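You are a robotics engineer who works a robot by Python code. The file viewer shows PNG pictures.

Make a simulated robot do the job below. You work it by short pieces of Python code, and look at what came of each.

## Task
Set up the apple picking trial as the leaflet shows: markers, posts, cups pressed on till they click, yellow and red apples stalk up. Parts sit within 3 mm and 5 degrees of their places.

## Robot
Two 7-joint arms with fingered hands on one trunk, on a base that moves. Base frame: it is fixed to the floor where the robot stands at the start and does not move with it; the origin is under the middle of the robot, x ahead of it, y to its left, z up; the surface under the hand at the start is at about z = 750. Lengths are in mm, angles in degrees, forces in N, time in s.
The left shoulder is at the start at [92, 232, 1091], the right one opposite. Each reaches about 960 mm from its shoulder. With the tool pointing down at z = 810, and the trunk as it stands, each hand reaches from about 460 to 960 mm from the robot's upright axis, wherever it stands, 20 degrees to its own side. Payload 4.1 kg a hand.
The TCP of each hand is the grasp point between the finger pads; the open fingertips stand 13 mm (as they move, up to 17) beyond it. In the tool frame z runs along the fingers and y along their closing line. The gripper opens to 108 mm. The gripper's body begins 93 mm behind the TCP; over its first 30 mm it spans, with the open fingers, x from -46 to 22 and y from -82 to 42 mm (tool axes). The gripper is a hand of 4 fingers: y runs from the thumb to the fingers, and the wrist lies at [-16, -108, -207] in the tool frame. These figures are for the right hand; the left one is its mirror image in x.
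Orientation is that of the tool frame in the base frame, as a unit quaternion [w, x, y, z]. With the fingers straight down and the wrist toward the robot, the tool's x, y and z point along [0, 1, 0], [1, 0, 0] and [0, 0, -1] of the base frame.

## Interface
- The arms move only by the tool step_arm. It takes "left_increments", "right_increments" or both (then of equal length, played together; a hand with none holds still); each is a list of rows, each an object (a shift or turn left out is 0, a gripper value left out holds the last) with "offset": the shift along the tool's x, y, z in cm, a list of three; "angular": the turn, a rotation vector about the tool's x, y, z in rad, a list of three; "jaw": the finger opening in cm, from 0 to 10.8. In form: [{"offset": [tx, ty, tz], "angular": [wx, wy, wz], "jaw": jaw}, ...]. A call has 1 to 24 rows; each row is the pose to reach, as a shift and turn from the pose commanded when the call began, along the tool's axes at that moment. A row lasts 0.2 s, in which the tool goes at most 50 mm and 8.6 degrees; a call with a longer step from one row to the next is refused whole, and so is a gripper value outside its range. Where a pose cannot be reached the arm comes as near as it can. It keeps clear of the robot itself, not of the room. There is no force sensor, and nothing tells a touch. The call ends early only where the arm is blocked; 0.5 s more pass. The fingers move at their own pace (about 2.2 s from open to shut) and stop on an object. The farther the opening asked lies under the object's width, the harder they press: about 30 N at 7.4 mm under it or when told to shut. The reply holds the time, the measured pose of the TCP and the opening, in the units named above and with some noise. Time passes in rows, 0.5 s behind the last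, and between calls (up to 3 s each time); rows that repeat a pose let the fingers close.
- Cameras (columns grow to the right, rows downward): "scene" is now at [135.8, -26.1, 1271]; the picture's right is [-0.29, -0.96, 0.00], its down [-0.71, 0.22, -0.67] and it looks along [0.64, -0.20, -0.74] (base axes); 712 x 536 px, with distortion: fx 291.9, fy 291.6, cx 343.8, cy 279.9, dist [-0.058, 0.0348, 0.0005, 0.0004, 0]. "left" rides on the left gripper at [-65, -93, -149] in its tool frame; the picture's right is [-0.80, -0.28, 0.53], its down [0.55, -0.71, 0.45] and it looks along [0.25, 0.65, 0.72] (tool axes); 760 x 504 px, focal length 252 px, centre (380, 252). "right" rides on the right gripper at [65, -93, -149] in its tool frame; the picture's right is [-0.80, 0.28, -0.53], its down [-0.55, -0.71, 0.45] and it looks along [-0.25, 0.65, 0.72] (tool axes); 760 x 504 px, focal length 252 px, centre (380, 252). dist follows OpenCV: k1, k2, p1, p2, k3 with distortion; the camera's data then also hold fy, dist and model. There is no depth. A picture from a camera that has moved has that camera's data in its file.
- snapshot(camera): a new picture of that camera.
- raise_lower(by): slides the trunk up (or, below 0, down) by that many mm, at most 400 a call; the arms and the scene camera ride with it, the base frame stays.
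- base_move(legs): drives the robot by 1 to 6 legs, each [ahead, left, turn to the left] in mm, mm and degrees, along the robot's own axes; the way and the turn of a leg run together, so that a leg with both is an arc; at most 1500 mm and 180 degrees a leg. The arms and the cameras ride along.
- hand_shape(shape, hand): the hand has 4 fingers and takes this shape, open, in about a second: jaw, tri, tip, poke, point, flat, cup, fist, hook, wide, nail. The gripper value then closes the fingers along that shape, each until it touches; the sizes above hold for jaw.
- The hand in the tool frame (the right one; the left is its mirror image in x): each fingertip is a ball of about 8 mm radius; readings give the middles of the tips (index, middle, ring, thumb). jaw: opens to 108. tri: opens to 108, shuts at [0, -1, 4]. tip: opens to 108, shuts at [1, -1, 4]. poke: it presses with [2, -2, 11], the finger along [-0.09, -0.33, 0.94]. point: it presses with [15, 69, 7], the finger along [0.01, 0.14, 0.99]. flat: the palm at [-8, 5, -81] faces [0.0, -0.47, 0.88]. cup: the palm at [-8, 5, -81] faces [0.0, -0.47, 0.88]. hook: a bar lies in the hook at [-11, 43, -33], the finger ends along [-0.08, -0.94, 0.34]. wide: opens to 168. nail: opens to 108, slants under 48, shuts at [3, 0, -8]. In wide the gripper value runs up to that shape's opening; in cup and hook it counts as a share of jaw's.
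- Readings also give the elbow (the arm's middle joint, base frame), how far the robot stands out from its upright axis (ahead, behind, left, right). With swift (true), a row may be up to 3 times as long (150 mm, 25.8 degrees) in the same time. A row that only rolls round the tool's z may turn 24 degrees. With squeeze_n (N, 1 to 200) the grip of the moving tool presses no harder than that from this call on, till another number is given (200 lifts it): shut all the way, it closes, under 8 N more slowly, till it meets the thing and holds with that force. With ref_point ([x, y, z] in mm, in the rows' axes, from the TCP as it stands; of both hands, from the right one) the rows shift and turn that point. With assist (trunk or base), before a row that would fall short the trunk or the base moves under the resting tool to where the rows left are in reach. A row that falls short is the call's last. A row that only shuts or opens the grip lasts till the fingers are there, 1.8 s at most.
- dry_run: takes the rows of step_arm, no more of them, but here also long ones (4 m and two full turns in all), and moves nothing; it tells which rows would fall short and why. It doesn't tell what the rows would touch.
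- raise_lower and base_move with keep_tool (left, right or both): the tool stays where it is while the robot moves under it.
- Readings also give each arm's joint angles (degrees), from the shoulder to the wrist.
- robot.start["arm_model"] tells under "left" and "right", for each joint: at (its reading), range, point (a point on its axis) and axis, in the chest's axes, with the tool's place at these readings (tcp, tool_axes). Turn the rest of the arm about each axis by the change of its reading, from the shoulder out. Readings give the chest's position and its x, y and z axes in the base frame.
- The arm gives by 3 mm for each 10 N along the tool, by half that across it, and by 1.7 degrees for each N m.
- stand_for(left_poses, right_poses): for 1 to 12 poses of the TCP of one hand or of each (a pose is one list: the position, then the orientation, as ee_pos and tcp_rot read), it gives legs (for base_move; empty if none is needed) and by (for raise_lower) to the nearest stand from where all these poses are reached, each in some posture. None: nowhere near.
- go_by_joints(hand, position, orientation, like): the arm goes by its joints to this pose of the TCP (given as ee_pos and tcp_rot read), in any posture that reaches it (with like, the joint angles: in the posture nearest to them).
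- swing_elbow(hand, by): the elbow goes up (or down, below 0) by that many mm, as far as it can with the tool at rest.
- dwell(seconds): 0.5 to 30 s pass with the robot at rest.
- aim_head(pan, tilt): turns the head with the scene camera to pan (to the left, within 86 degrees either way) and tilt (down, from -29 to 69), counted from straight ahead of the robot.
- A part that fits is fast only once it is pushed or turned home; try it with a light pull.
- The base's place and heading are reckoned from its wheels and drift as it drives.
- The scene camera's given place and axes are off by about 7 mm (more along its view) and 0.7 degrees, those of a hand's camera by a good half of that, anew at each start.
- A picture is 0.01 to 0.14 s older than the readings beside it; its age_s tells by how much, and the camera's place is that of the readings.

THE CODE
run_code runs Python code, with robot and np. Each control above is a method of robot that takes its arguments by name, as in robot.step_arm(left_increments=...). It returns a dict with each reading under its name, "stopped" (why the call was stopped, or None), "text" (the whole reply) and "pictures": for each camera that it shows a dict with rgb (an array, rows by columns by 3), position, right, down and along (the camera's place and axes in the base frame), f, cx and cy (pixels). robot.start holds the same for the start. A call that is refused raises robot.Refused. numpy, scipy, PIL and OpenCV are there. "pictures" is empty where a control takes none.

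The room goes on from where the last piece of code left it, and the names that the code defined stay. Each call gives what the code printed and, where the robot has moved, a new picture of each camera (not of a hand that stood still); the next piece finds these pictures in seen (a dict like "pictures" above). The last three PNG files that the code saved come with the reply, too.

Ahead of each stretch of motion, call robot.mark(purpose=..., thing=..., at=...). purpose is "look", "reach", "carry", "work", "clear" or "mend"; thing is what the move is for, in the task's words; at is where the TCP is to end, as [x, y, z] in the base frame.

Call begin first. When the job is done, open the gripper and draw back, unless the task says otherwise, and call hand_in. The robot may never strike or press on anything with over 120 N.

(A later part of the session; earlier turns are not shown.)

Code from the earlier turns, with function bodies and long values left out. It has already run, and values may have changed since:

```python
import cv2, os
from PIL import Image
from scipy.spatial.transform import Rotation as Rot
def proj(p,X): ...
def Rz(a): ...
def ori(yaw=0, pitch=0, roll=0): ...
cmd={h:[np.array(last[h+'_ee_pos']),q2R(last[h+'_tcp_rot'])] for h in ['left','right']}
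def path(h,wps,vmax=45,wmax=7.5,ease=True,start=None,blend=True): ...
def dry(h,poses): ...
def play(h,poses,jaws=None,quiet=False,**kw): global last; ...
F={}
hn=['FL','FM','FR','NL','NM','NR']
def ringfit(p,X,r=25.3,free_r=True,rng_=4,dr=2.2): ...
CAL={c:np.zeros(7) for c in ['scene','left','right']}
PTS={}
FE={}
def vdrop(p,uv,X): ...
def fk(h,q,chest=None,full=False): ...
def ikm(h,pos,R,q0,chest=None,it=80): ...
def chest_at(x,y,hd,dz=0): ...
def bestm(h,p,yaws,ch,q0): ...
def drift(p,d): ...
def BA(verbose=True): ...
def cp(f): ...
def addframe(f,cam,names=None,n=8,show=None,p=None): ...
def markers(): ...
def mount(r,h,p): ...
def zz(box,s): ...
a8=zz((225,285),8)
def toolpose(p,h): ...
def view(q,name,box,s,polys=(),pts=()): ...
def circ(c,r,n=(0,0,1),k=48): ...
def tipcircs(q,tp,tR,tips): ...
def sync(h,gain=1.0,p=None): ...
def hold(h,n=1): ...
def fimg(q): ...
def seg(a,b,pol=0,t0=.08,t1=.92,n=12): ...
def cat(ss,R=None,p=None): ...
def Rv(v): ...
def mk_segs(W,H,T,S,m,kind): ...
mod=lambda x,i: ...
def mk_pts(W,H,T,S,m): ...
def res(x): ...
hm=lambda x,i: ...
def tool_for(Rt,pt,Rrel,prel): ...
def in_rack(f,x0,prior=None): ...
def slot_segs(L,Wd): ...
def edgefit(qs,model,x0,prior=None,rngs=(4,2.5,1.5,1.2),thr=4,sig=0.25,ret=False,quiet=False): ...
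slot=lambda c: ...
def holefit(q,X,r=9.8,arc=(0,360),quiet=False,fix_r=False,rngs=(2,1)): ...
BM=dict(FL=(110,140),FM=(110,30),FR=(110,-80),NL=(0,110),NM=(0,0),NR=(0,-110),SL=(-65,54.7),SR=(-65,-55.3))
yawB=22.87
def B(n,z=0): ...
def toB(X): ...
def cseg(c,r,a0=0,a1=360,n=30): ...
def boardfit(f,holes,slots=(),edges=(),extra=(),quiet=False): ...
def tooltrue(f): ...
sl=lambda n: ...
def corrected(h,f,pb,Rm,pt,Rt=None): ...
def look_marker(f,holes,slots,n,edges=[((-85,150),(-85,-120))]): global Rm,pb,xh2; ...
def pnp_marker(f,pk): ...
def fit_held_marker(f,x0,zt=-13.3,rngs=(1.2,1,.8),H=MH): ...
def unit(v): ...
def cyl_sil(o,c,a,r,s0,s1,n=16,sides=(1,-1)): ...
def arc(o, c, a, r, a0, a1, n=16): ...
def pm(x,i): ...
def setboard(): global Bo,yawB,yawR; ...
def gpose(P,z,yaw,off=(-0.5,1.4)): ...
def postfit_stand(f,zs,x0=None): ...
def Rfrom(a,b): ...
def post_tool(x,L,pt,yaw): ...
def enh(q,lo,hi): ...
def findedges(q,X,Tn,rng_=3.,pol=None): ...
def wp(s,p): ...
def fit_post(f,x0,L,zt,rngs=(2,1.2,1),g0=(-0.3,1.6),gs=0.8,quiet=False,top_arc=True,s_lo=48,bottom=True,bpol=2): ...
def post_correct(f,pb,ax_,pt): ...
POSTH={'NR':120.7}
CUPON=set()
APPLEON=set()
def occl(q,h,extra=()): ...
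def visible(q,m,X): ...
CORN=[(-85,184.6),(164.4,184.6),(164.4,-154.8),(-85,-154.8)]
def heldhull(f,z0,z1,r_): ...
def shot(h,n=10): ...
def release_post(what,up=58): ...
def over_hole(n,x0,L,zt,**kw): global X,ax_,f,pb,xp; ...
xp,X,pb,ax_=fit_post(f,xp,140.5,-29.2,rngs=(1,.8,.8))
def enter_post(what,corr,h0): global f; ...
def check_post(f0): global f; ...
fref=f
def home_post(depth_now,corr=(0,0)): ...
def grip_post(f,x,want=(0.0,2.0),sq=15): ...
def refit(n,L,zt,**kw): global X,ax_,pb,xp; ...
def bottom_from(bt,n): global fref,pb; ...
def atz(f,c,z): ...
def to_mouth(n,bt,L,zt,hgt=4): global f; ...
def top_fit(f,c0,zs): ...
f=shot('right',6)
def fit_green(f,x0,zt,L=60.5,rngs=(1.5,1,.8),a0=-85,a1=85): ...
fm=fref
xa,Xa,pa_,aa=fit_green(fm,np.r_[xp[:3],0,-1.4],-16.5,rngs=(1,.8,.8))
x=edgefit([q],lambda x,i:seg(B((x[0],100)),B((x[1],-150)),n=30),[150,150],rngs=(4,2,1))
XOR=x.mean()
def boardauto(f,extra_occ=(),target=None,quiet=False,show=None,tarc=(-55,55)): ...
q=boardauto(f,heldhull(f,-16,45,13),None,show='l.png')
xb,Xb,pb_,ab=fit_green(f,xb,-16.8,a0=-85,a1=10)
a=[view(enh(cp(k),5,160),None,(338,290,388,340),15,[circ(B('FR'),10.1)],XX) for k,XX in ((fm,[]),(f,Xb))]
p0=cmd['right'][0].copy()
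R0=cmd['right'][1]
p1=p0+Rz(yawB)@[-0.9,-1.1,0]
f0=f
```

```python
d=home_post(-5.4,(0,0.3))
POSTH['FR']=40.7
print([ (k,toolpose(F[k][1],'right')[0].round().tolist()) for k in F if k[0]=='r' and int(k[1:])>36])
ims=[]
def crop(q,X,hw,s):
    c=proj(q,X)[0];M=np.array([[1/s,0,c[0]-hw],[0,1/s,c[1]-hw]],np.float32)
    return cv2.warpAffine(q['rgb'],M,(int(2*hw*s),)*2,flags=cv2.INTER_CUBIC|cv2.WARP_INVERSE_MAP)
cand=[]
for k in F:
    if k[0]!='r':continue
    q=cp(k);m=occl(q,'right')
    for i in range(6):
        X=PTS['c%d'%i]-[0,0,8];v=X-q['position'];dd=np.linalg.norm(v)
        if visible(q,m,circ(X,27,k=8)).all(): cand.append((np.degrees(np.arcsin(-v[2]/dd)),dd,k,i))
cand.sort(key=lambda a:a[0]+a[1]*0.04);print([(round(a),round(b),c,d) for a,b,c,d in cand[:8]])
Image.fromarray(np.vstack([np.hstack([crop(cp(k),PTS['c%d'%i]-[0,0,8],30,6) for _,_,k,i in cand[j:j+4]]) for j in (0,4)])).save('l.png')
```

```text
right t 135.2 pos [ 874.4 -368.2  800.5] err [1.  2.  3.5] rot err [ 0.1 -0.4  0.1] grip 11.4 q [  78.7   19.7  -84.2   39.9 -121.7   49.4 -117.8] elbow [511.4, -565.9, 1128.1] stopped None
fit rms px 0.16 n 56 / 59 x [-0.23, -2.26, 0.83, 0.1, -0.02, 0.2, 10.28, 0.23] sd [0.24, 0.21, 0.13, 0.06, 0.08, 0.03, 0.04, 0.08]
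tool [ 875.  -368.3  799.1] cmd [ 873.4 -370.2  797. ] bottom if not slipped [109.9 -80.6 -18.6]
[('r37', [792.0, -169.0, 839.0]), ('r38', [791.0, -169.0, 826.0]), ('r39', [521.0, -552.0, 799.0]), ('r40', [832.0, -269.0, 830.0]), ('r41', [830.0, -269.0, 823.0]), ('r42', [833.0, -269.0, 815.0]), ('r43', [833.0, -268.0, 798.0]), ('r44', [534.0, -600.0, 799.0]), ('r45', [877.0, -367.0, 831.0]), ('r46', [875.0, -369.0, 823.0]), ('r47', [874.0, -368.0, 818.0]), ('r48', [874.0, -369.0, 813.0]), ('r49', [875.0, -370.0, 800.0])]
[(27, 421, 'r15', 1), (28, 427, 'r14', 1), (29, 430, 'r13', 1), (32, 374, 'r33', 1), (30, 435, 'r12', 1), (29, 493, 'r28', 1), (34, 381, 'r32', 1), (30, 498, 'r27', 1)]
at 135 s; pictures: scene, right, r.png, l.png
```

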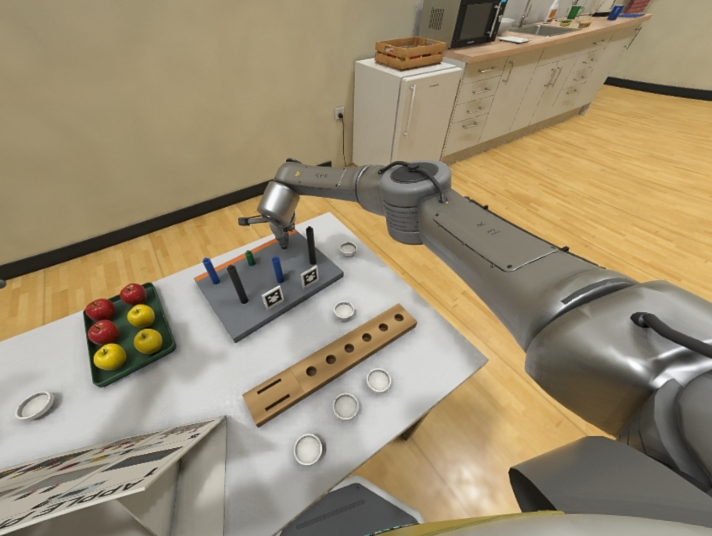

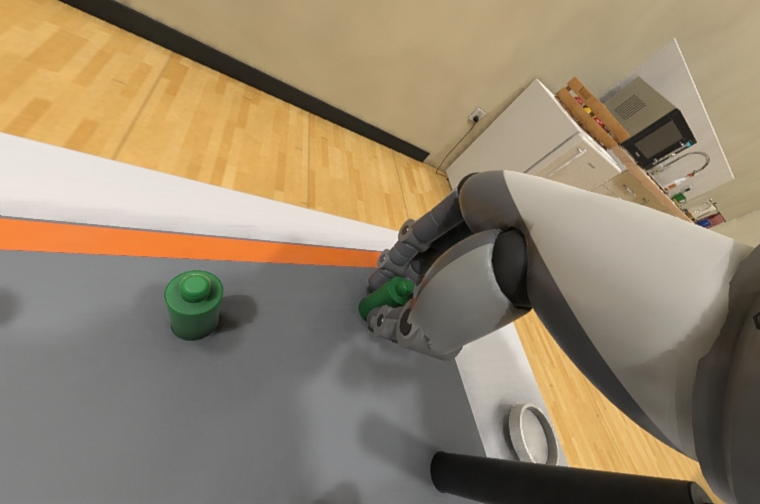

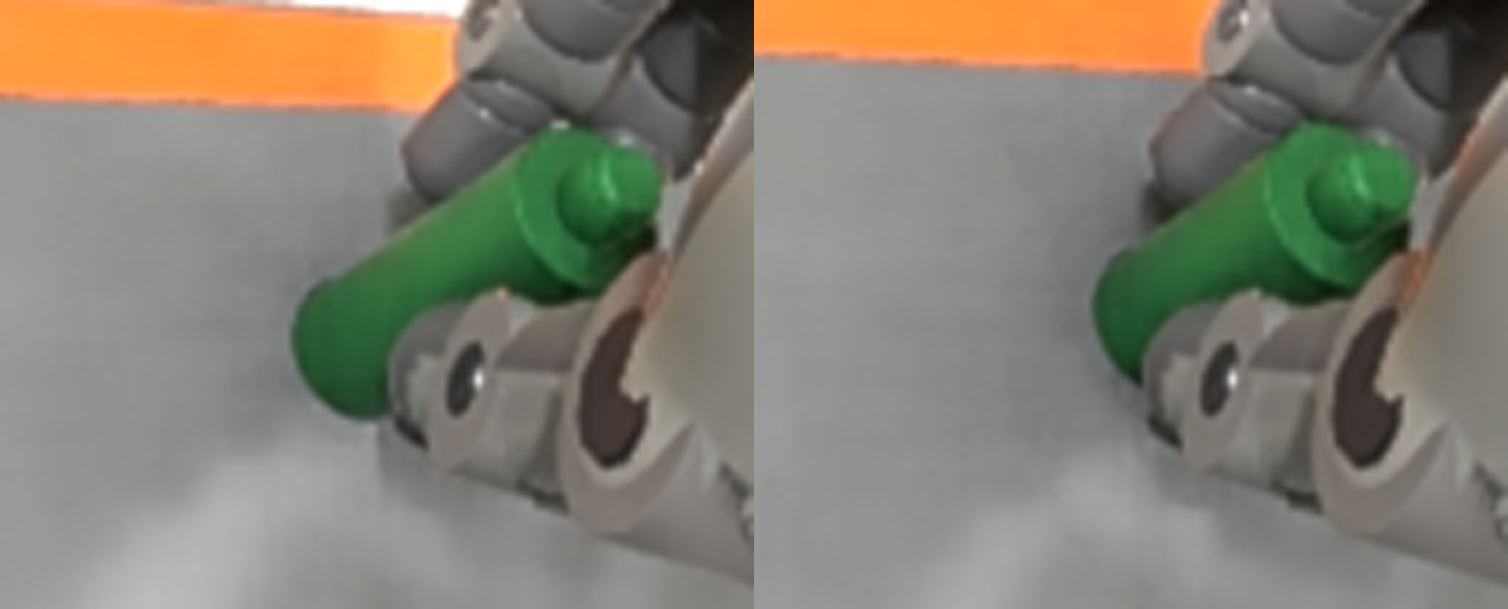

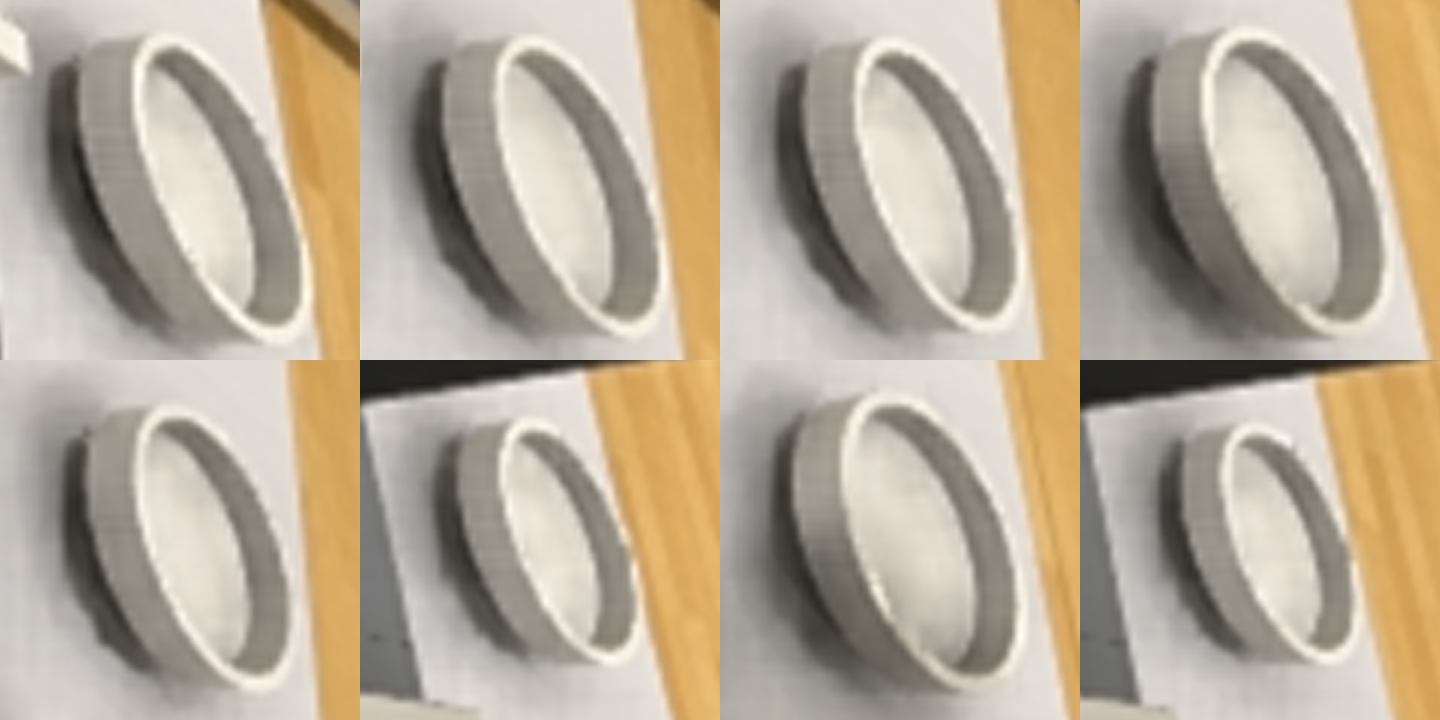

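```python
ez=np.array([0,0,1.])
def cupm(q):
    def m(x,i):
        o=q['position'];c=x[:3]
        return cat([arc(o,c,ez,x[3],0,355,48),arc(o,c,ez,x[4],100,260,24),arc(o,c-ez*x[5],ez,x[3],-50,50,20),arc(o,c-ez*x[6],ez,x[4],130,230,16)])
    return m
ims=[]
for k,i in [('r15',1),('r39',3),('r39',2),('r30',4)]:
    if k not in F:continue
    q=cp(k);X0=PTS['c%d'%i];u,sz,sc,Y=ringfit(q,X0,rng_=3);m=cupm(q)
    x=edgefit([q],m,np.r_[Y,26,23.5,12,9],rngs=(2,1.5,1),prior=lambda x:(x[2]-772.9)/.1)
    uv=proj(q,circ(X0,38));bx=(int(max(0,uv[:,0].min())),int(uv[:,1].min()),int(uv[:,0].max()),int(min(504,uv[:,1].max())))
    im=view(q,None,bx,max(2,600//(bx[3]-bx[1])),pts=m(x,0)[0]);ims.append(cv2.resize(im,(int(im.shape[1]*480/im.shape[0]),480)))
Image.fromarray(np.hstack(ims)).save('l.png')
q=cp('r15');print('table z',vdrop(cp('r3'),a8(76,676),PTS['rkNL']),vdrop(cp('r11'),(283.1,306.7),PTS['rkNL']))
```

```text
fit rms px 0.22 n 94 / 108 x [818.93, -555.9, 772.9, 24.22, 24.0, 11.06, 8.19] sd [0.18, 0.17, 0.1, 0.09, 0.12, 0.11, 0.11]
fit rms px 0.17 n 101 / 108 x [405.11, -494.62, 772.9, 25.97, 23.39, -0.23, 14.45] sd [0.02, 0.02, 0.1, 0.02, 0.03, 0.79, 0.17]
fit rms px 0.27 n 93 / 108 x [601.14, -477.84, 772.9, 24.65, 24.3, 10.56, 8.62] sd [0.13, 0.07, 0.1, 0.06, 0.1, 0.13, 0.13]
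numpy/_core/fromnumeric.py:3860: RuntimeWarning: Mean of empty slice.
  return _methods._mean(a, axis=axis, dtype=dtype,
numpy/_core/_methods.py:144: RuntimeWarning: invalid value encountered in scalar divide
  ret = ret.dtype.type(ret / rcount)
fit rms px nan n 0 / 108 x [374.13, -410.21, 772.92, 26.0, 23.5, 12.0, 9.0] sd [0.0, 0.0, 0.1, 0.0, 0.0, 0.0, 0.0]
table z (np.float64(755.2000000000126), np.float64(0.23730620237854175)) (np.float64(753.1000000000121), np.float64(0.45945000740959663))
at 135 s; pictures: none, as the robot has not moved
```

```python
CZ=772.9
def cup_goal(i,yaw,z=772.0): return gpose(PTS['c%d'%i],z,yaw,off=(-1.3,0.7))
g,R=cup_goal(1,0)
p0=cmd['right'][0]+[0,0,2.5]
ps=path('right',[(p0+[0,0,42],None,24),(B((85,-185),105),ori(-5),42),(g+[5,0,60],R,42),(g+[0,0,28],R,26),(g,R,15)],start=[p0,cmd['right'][1]])
t=dry('right',ps)['text'];print(t,len(ps));assert t.startswith('every')
release_post('second green post')
robot.mark(purpose='reach',thing='first cup',at=g.tolist())
r=play('right',ps,[3.6,3.6]+[6.8]*(len(ps)-2));print(r['right_fingertips'])
f=shot('right',10);sync('right',0.3,F[f][1])
q=cp(f);tp,tR=tooltrue(f)
view(q,'r.png',(320,240,460,380),8,[circ(PTS['c1'],26),circ(PTS['c1'],23.4)])
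```

```text
every row is in reach
right fingertips at the last pose, as now bent (base frame): [[833.0, -545.0, 767.0], [833.0, -564.0, 768.0], [815.0, -582.0, 843.0], [806.0, -555.0, 769.0]] 12
right t 139.8 pos [ 818.4 -554.   774.4] err [-1.8  1.9  2.4] rot err [ 0.   0.2 -0.2] grip 66.5 q [  69.8   46.2  -84.4   63.7 -118.4   39.8 -130.8] elbow [468.0, -744.1, 1132.5] stopped None
[[9.7, 41.6, 4.9], [-8.6, 42.5, 3.9], [-27.4, -8.7, -59.9], [-4.0, -41.5, 3.1]]
right tool [ 816.9 -553.9  773.8] d [-3.3  2.1  1.8] drot [-0.16, 0.04, -0.03]
at 140 s; pictures: scene, right, r.png
```

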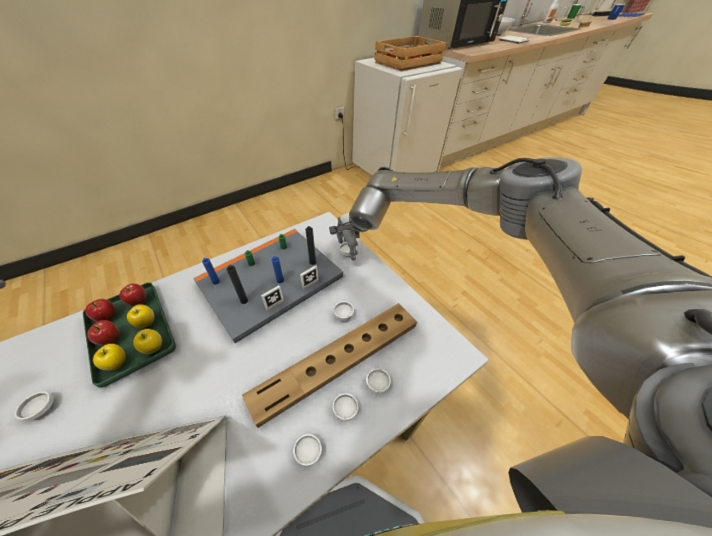

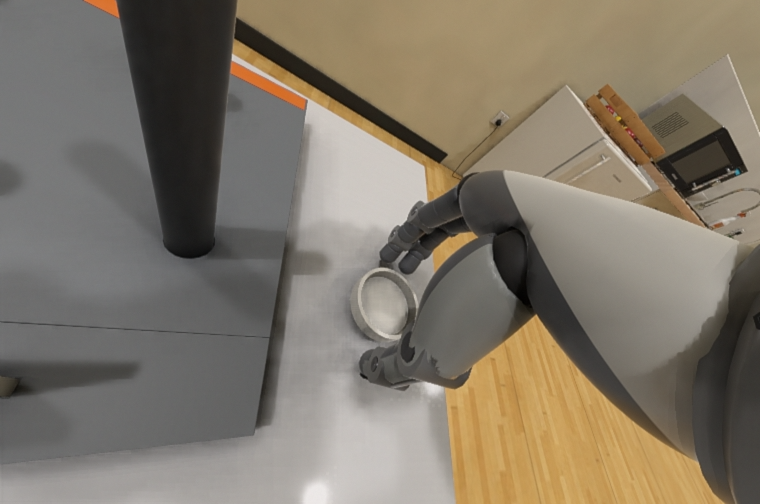

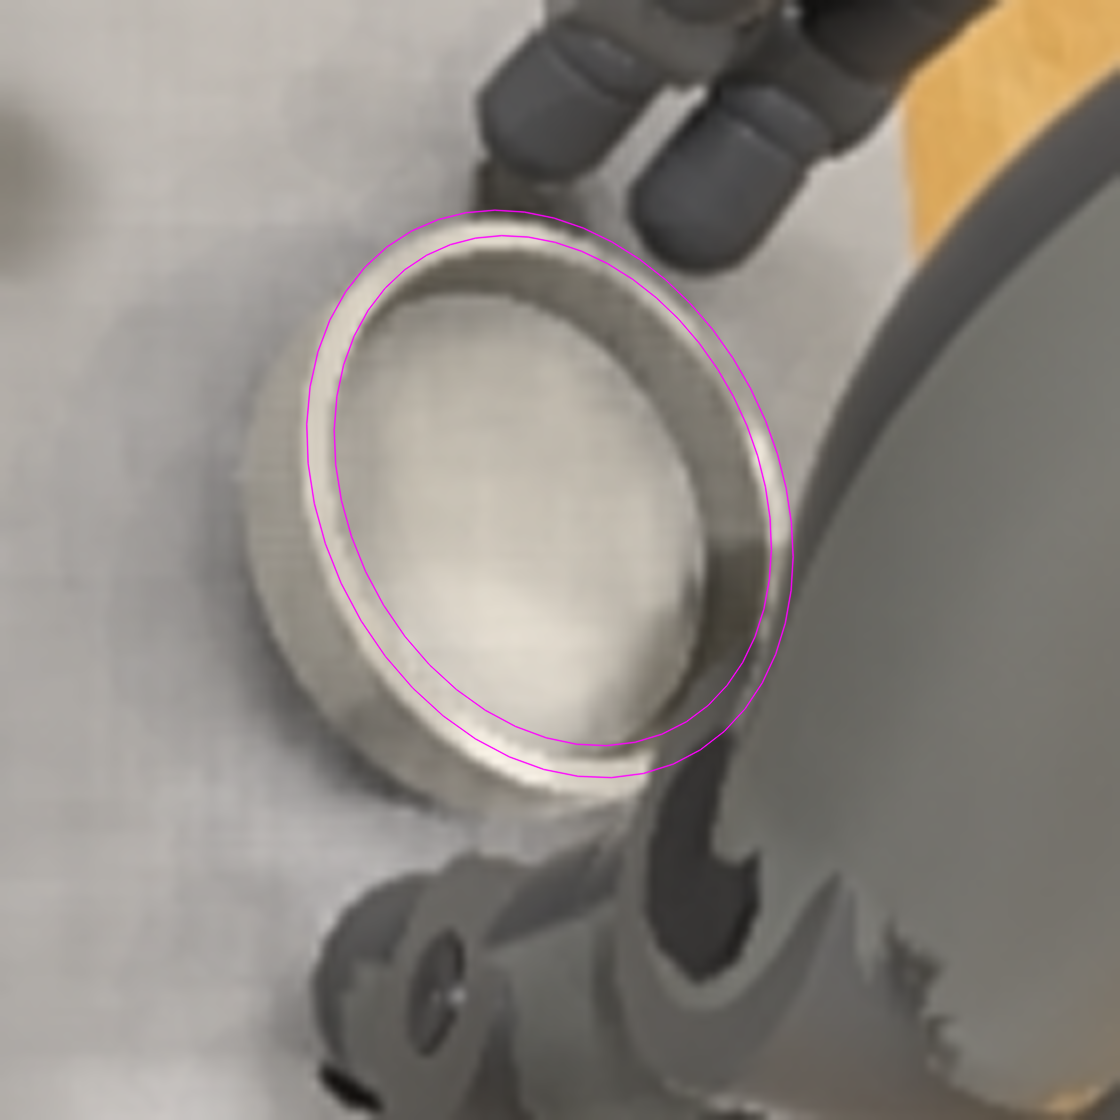

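```python
def parc(q,c,a,r_,a0,a1,n,sgn):
    X,Tn,_=arc(q['position'],c,a,r_,a0,a1,n)
    if sgn==0:return X,Tn,np.zeros(n)
    i=n//2;uv=proj(q,[X[i],X[i]+Tn[i],X[i]+unit(X[i]-c)]);t=uv[1]-uv[0];s=np.sign(np.array([t[1],-t[0]])@(uv[2]-uv[0]))
    return X,Tn,np.full(n,s*sgn)
CUP=np.array([26,23.4,9.,12.,23.4])
def cup_edges(q,c,a,G,h='right'):
    m=1 if h=='right' else -1
    A=lambda a0,a1:(a0,a1) if m>0 else (-a1,-a0)
    return cat([parc(q,c,a,G[1],*A(150,275),28,1),parc(q,c,a,G[0],*A(-110,25),30,-1),parc(q,c-a*G[2],a,G[4],*A(140,245),22,-1),parc(q,c-a*G[3],a,G[0],*A(-65,10),14,0)])
q=boardauto(f,[],None);tp,tR=tooltrue(f);print(tp)
print(proj(q,arc(q['position'],PTS['c1'],ez,26,0,270,4)[0]))
mm=lambda x,i:cup_edges(q,x[:3],ez,np.r_[x[3:7],x[4]])
x=edgefit([q],mm,np.r_[PTS['c1'],CUP[:4]],rngs=(3,2,1),prior=lambda x:(x[2]-773.5)/.1)
view(q,'r.png',(320,240,460,380),8,pts=mm(x,0)[0])
print(tR.T@(x[:3]-tp))
```

```text
fit rms px 0.18 n 39 / 46 x [-2.11, 0.22, 0.62, 0.02, -0.07, 0.0, 10.28, 0.02] sd [0.16, 0.24, 0.29, 0.09, 0.07, 0.03, 0.07, 0.1]
[ 818.8 -554.2  773.1]
[[361.9 315.9]
 [407.6 334.8]
 [412.5 288.5]
 [372.7 268.7]]
fit rms px 0.12 n 90 / 94 x [820.54, -557.02, 773.5, 25.81, 23.09, 9.54, 10.83] sd [0.09, 0.08, 0.1, 0.07, 0.07, 0.11, 0.15]
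[-2.9  1.7 -0.4]
at 140 s; pictures: r.png
```

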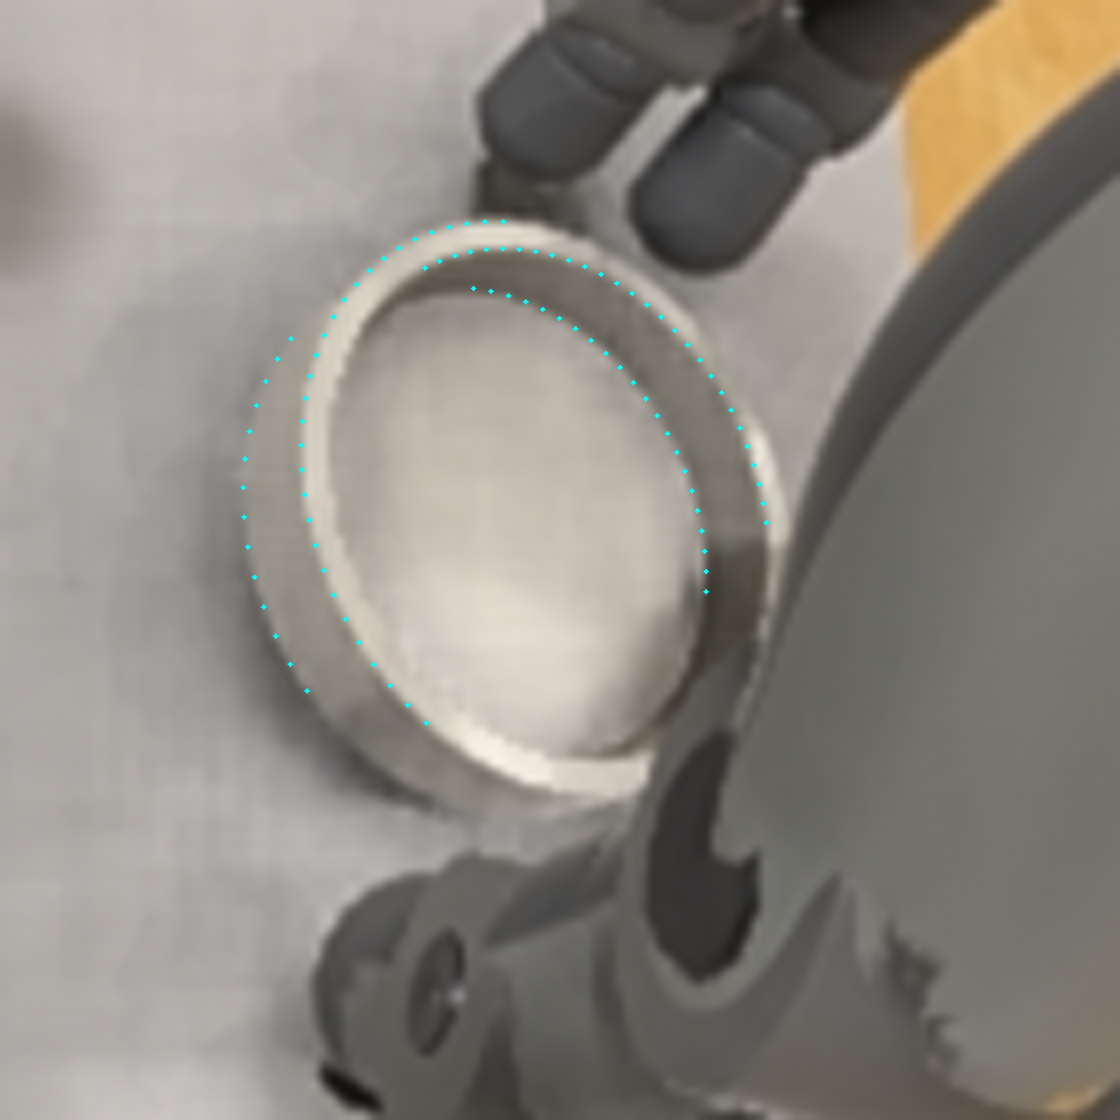

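```python
CUP=np.array([25.8,23.1,9.5,10.9,23.0])
def cup_edges(q,c,a,G,h='right',hi=35):
    m=1 if h=='right' else -1
    A=lambda a0,a1:(a0,a1) if m>0 else (-a1,-a0)
    return cat([parc(q,c,a,G[1],*A(155,275),28,1),parc(q,c,a,G[0],*A(-100,hi),32,-1),parc(q,c-a*G[2],a,G[4],*A(135,235),20,-1),parc(q,c-a*G[3],a,G[0],*A(-60,10),14,0)])
def grip_cup(h,rel,want=(-1.3,0.7,-1.0),sq=30):
    w=np.array(want,float)*([1,1,1] if h=='right' else [-1,1,1])
    p0=cmd[h][0]+cmd[h][1]@(np.array(rel)-w);R0=cmd[h][1]
    r=play(h,[(p0,R0),(p0,R0)],[6.0,0.0],squeeze_n=sq);print(r[h+'_fingertips']);return p0
def fit_cup(f,x0,zp=None,rngs=(2.5,1.5,1),quiet=False,zs=.6):
    h=F[f][0];q=cp(f);tp,tR=tooltrue(f)
    geo=lambda x:(tp+tR@x[:3],-tR@unit([np.tan(np.radians(x[3])),np.tan(np.radians(x[4])),1]))
    m=lambda x,i:cup_edges(q,*geo(x),CUP,h)
    x=edgefit([q],m,x0,rngs=rngs,prior=(lambda x:(x[2]-zp)/zs) if zp is not None else None,quiet=quiet)
    c,a=geo(x);pm_=c-a*20
    print('socket mouth in tool',np.round(tR.T@(pm_-tp),2).tolist(),'board',np.round(toB(pm_),2).tolist(),'stub leans',np.round(np.degrees((Rz(yawB).T@-a)[:2]),2).tolist())
    return x,m(x,0)[0],pm_,-a
p0=grip_cup('right',tR.T@(x[:3]-tp))
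robot.mark(purpose='carry',thing='first cup',at=B('FR',62).tolist())
r=play('right',path('right',[(p0+[0,0,20],None,12),(p0+[5,0,55],None,25)]));print(r['right_fingertips'])
f=shot('right',12);q=boardauto(f,heldhull(f,-2,12,28),None)
xc,X,pm_,ac=fit_cup(f,[-1.3,0.7,-1,0,0])
view(q,'r.png',(320,240,460,380),8,pts=X)
```

```text
right t 141.5 pos [ 819.1 -556.5  772.3] err [-1.1  0.4  0.4] rot err [ 0.  -0.  -0.2] grip 45.3 q [  69.7   46.1  -84.4   63.2 -118.1   39.6 -131.4] elbow [465.4, -742.7, 1129.0] stopped None
[[9.1, 30.9, 3.9], [-10.1, 28.7, 3.8], [-27.1, -7.0, -61.6], [-1.7, -29.4, 2.7]]
right t 143.0 pos [ 824.2 -557.1  827.5] err [-1.  -0.2  0.6] rot err [ 0.   0.1 -0.2] grip 39.1 q [  73.4   49.2  -83.3   66.3 -114.5   43.4 -133.7] elbow [463.9, -754.0, 1159.4] stopped None
[[8.6, 28.9, 3.6], [-9.2, 28.5, 4.4], [-26.9, -4.2, -70.7], [-1.9, -30.4, 2.7]]
fit rms px 0.19 n 49 / 57 x [-0.11, -0.86, -0.08, 0.01, -0.01, 0.03, 10.25, 0.02] sd [0.25, 0.23, 0.31, 0.06, 0.07, 0.04, 0.07, 0.09]
fit rms px 0.14 n 73 / 94 x [1.24, 0.69, -0.59, 0.78, -0.2] sd [0.13, 0.27, 0.41, 0.23, 0.22]
socket mouth in tool [1.51, 0.62, 19.41] board [-8.82, -231.85, 33.75] stub leans [-0.07, 0.64]
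at 143 s; pictures: scene, right, r.png
```

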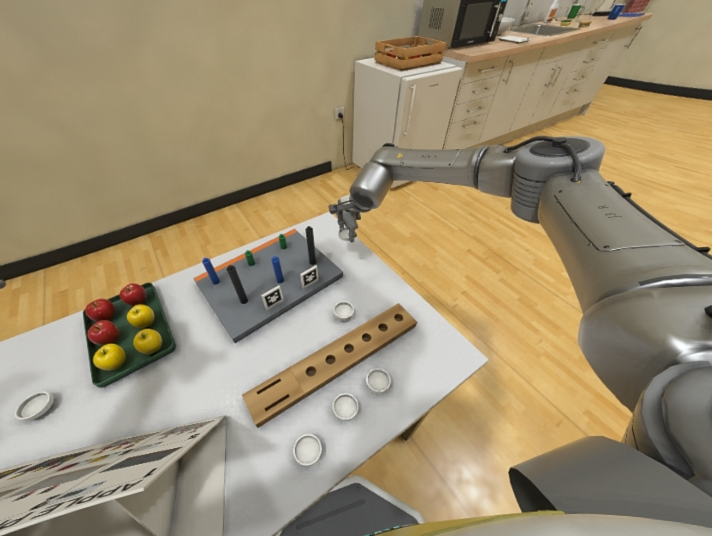

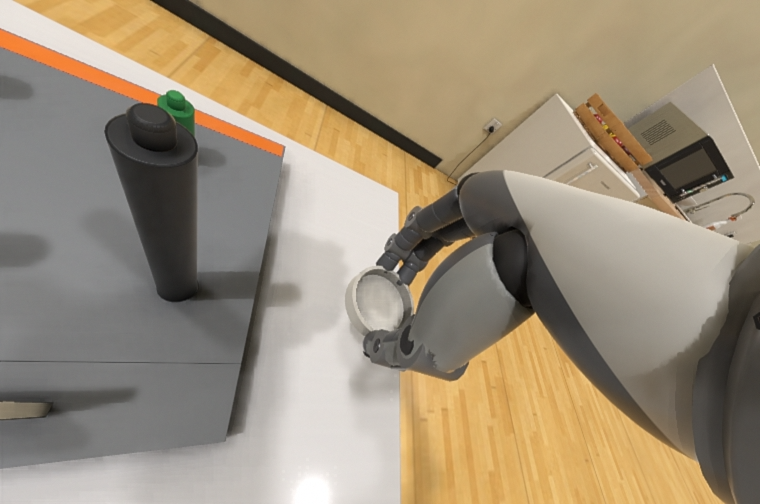

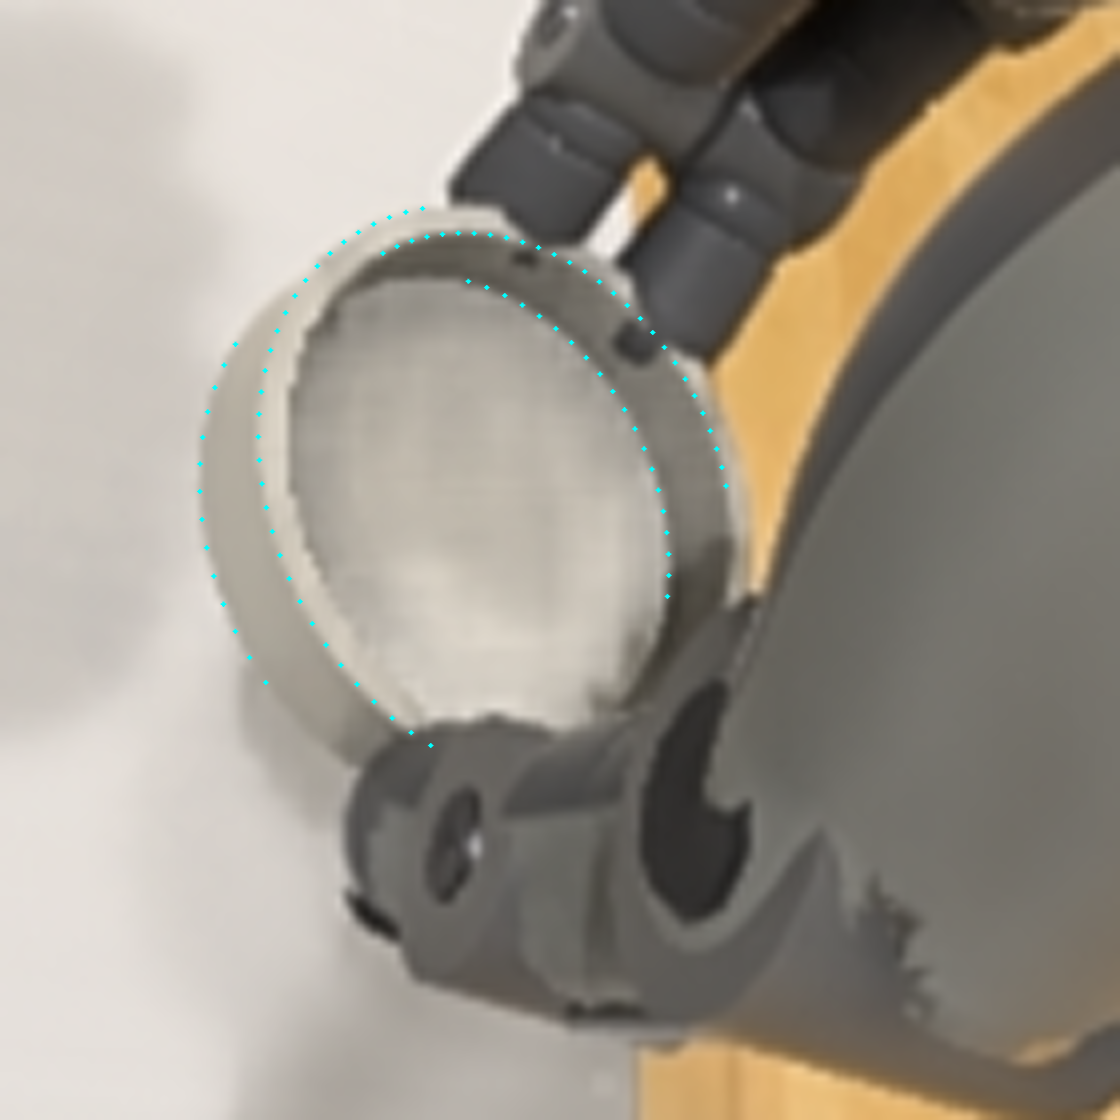

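```python
def peg_fit(fr,n,hs):
    q=cp(fr);o=q['position']
    def m(x,i):
        c=x[:3];b=B(n)+[x[3],x[4],0];a=unit(c-b);L=np.linalg.norm(c-b)
        return cat(cyl_sil(o,c,a,9.8,-L+6,-3,n=14)+[arc(o,c,a,9.85,-80,80,16),arc(o,c,a,9.85,100,140,5),arc(o,c,a,9.85,220,260,5),arc(o,b,a,10.1,-60,60,14)])
    x=edgefit([q],m,np.r_[B(n,hs),0,0],rngs=(3,2,1),thr=2,prior=lambda x:np.r_[x[3:5]/.3,(x[2]-B(n,hs)[2])/1.],quiet=True)
    print(fr,n,'shoulder',np.round(toB(x[:3])-np.r_[BM[n],0],2).tolist(),'foot',np.round(x[3:5],2).tolist())
for fr,n,hs in [(f,'NR',121.3),('r46','FM',41.3),('r49','FM',41.3),('r41','FL',81.3),('r43','FL',81.3),('r31','NL',121.3),('r32','NL',121.3)]:
    sv=POSTH.copy()
    peg_fit(fr,n,hs)
def cup_tool(x,pt,yaw):
    a=unit([np.tan(np.radians(x[3])),np.tan(np.radians(x[4])),1]);R=ori(yaw)@Rfrom(a,ez)
    return np.array(pt)-R@(x[:3]+a*20),R
SH={n:h+0.6 for n,h in POSTH.items()}
pa,Ra=cup_tool(xc,B('FR',SH['FR']+8.2+12),-10)
ps=path('right',[(np.array([845,-510,915.]),None,40),(np.array([872,-420,925.]),Ra,42),(pa+[0,0,35],None,35),(pa,Ra,20)])
t=dry('right',ps)['text'];print(t,len(ps));assert t.startswith('every')
r=play('right',ps,squeeze_n=24);print(r['right_fingertips'])
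def over_peg(h,n,x0,zp=None,rngs=(2.5,1.5,1)):
    global f,xc,X,pm_,ac
    f=shot(h,16);sync(h,0.2,F[f][1]);q=boardauto(f,heldhull(f,-2,12,29),None,show='l.png')
    xc,X,pm_,ac=fit_cup(f,x0,zp,rngs);off=toB(pm_)-np.r_[BM[n],SH[n]+8.2];print('offset from peg tip',np.round(off,2).tolist())
    bx=(305,250,445,370) if h=='right' else (315,250,455,370)
    view(q,'r.png',bx,8,[circ(B(n),10.1),circ(B(n,SH[n]),9.85),(circ(B(n,SH[n]+8.2),4.5),(255,255,0)),(circ(pm_,4.5),(0,255,0))],pts=X);return off
off=over_peg('right','FR',xc)
```

```text
r51 NR shoulder [0.85, 0.63, 121.73] foot [-0.27, 0.1]
r46 FM shoulder [0.49, 0.3, 42.08] foot [-0.21, -0.16]
r49 FM shoulder [0.37, 0.22, 42.01] foot [-0.26, -0.12]
r41 FL shoulder [-0.13, -0.27, 82.26] foot [-0.34, -0.31]
r43 FL shoulder [-1.08, -0.31, 82.7] foot [-0.45, -0.41]
r31 NL shoulder [0.51, 0.13, 122.11] foot [-0.05, -0.04]
r32 NL shoulder [0.15, 0.05, 122.18] foot [-0.16, -0.15]
every row is in reach
right fingertips at the last pose, as now bent (base frame): [[907.0, -366.0, 851.0], [903.0, -384.0, 850.0], [868.0, -395.0, 926.0], [847.0, -367.0, 852.0]] 10
right t 145.5 pos [ 876.7 -370.1  856.3] err [-0.1  0.4  1.3] rot err [-0.3  0.1 -0.1] grip 40.3 q [  83.3   21.7  -84.    41.6 -116.9   55.4 -121.5] elbow [518.2, -569.3, 1162.2] stopped None
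[[8.6, 28.9, 3.6], [-9.2, 28.5, 4.4], [-26.9, -4.2, -70.7], [-3.5, -30.1, 2.6]]
right tool [ 876.6 -370.3  854.9] d [-0.2  0.2 -0.1] drot [-0.11, 0.11, 0.01]
fit rms px 0.19 n 78 / 80 x [-1.41, -0.63, 0.81, 0.17, 0.02, 0.19, 10.22, 0.35] sd [0.3, 0.3, 0.16, 0.07, 0.08, 0.03, 0.04, 0.08]
fit rms px 0.18 n 72 / 94 x [1.71, -0.61, -1.69, 0.16, -0.78] sd [0.13, 0.28, 0.44, 0.22, 0.23]
socket mouth in tool [1.76, -0.89, 18.31] board [109.8, -79.25, 61.96] stub leans [-1.02, -0.42]
offset from peg tip [-0.2, 0.75, 12.46]
at 145 s; pictures: scene, right, l.png, r.png
```

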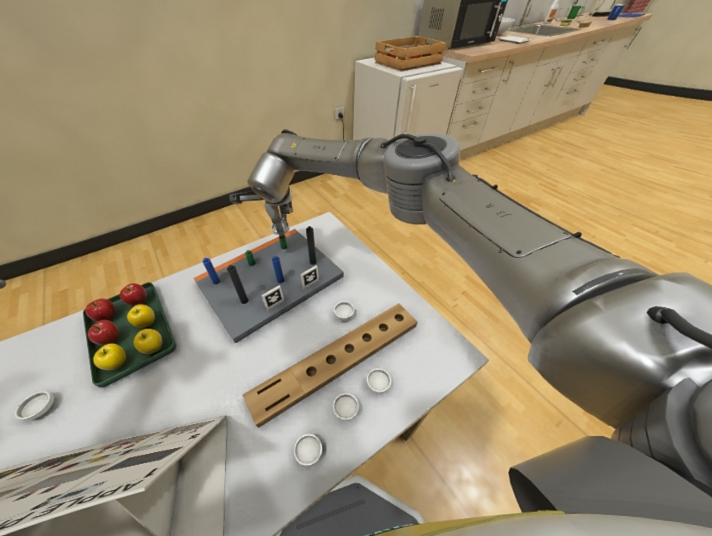

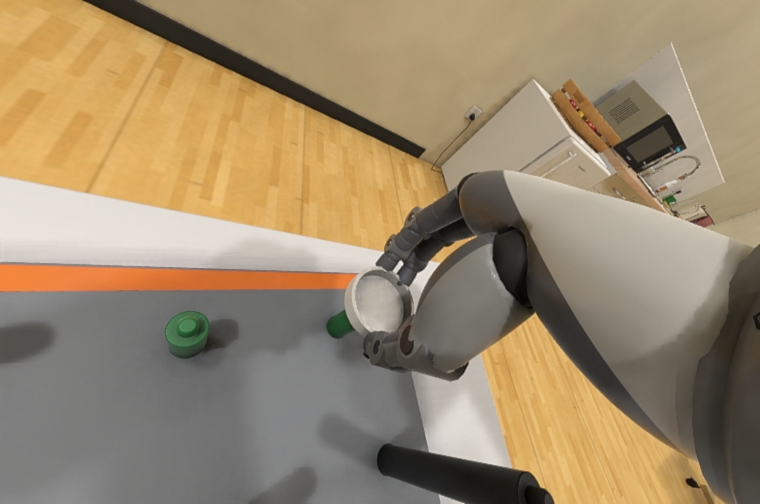

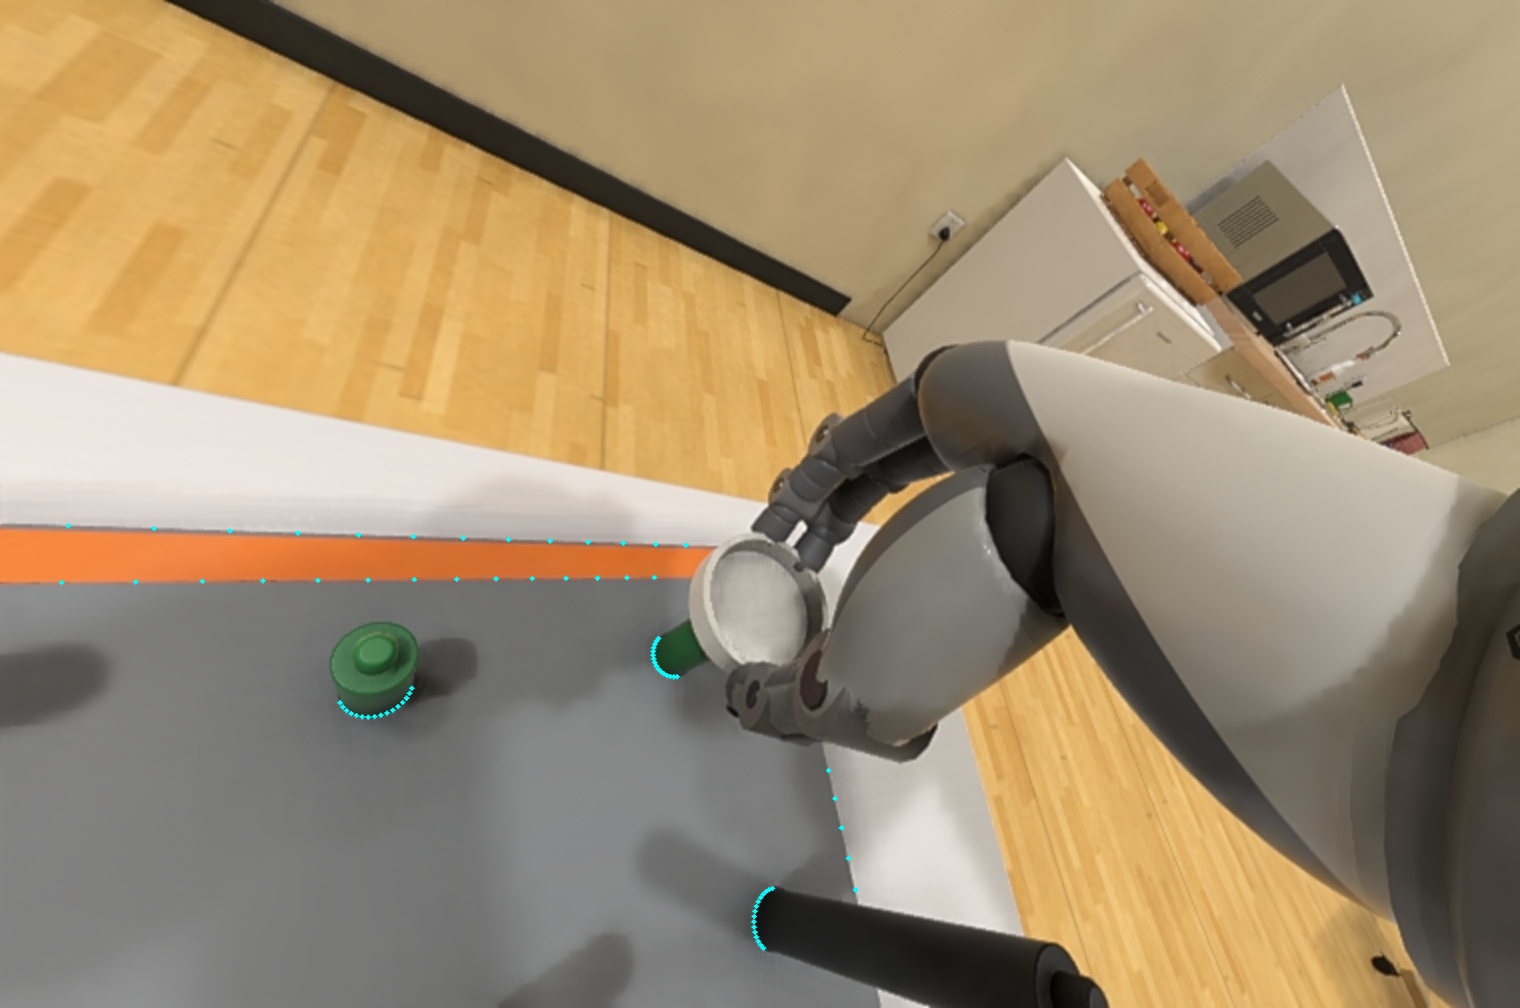

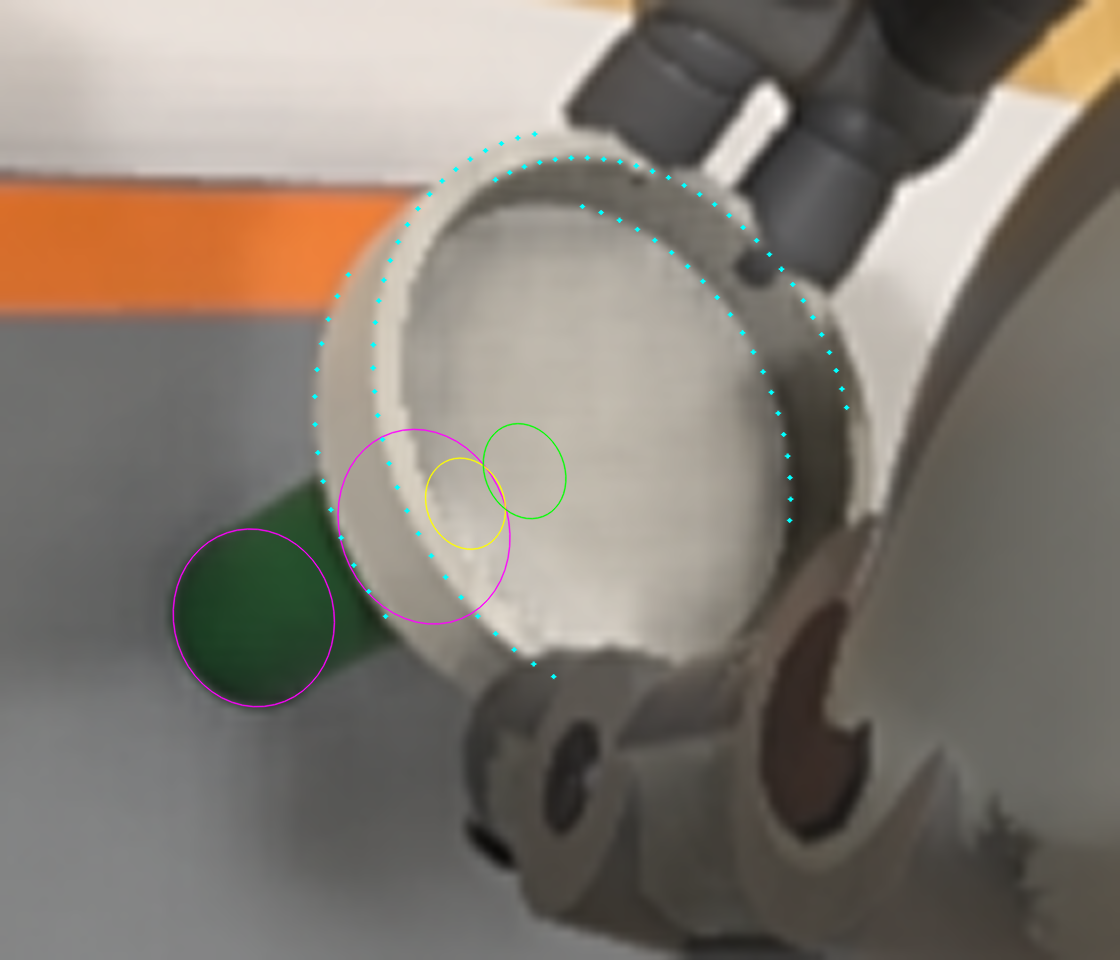

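```python
SH={n:h+1.3 for n,h in POSTH.items()}
xc,X,pm_,ac=fit_cup(f,xc,-1.0,zs=.3)
def cup_correct(h,n,hgt): return corrected(h,f,pm_,np.eye(3),B(n,SH[n]+8.2+hgt),Rfrom(ac,-ez))
t=cup_correct('right','FR',3)
r=play('right',path('right',[(*t,6)]))
def over_peg(h,n,x0,zp=None,rngs=(2.5,1.5,1),zs=.3):
    global f,xc,X,pm_,ac
    f=shot(h,16);sync(h,0.2,F[f][1]);q=boardauto(f,heldhull(f,-2,12,29),None)
    xc,X,pm_,ac=fit_cup(f,x0,zp,rngs,zs=zs);off=toB(pm_)-np.r_[BM[n],SH[n]+8.2];print('offset from peg tip',np.round(off,2).tolist())
    bx=(305,250,445,370) if h=='right' else (315,250,455,370)
    view(q,'r.png',bx,7,[circ(B(n),10.1),(circ(B(n,SH[n]+8.2),4.5),(255,255,0)),(circ(pm_,4.5),(0,255,0))],pts=X);return off
off=over_peg('right','FR',xc,-1.0,(1.5,1))
```

```text
fit rms px 0.2 n 74 / 94 x [1.55, -0.25, -1.12, 0.08, -0.59] sd [0.08, 0.16, 0.25, 0.2, 0.18]
socket mouth in tool [1.58, -0.45, 18.88] board [110.06, -79.65, 61.4] stub leans [-0.89, -0.59]
right t 146.4 pos [ 877.1 -371.   848. ] err [0.5 0.1 1.2] rot err [ 0.2 -0.  -0.1] grip 40.5 q [  82.5   22.2  -84.1   42.4 -117.6   53.8 -120. ] elbow [518.4, -573.8, 1159.7] stopped None
right tool [ 877.1 -371.4  847.6] d [ 0.5 -0.3  0.8] drot [0.15, 0.01, -0.08]
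fit rms px 0.18 n 79 / 80 x [-0.87, -1.24, 1.32, 0.14, 0.01, 0.09, 10.21, 0.34] sd [0.29, 0.28, 0.15, 0.07, 0.07, 0.03, 0.04, 0.08]
fit rms px 0.19 n 76 / 94 x [1.39, -0.36, -1.18, 0.52, -0.28] sd [0.08, 0.16, 0.24, 0.2, 0.18]
socket mouth in tool [1.57, -0.46, 18.82] board [110.34, -79.72, 53.58] stub leans [0.66, 0.41]
offset from peg tip [0.34, 0.28, 3.38]
at 146 s; pictures: scene, right, r.png
```

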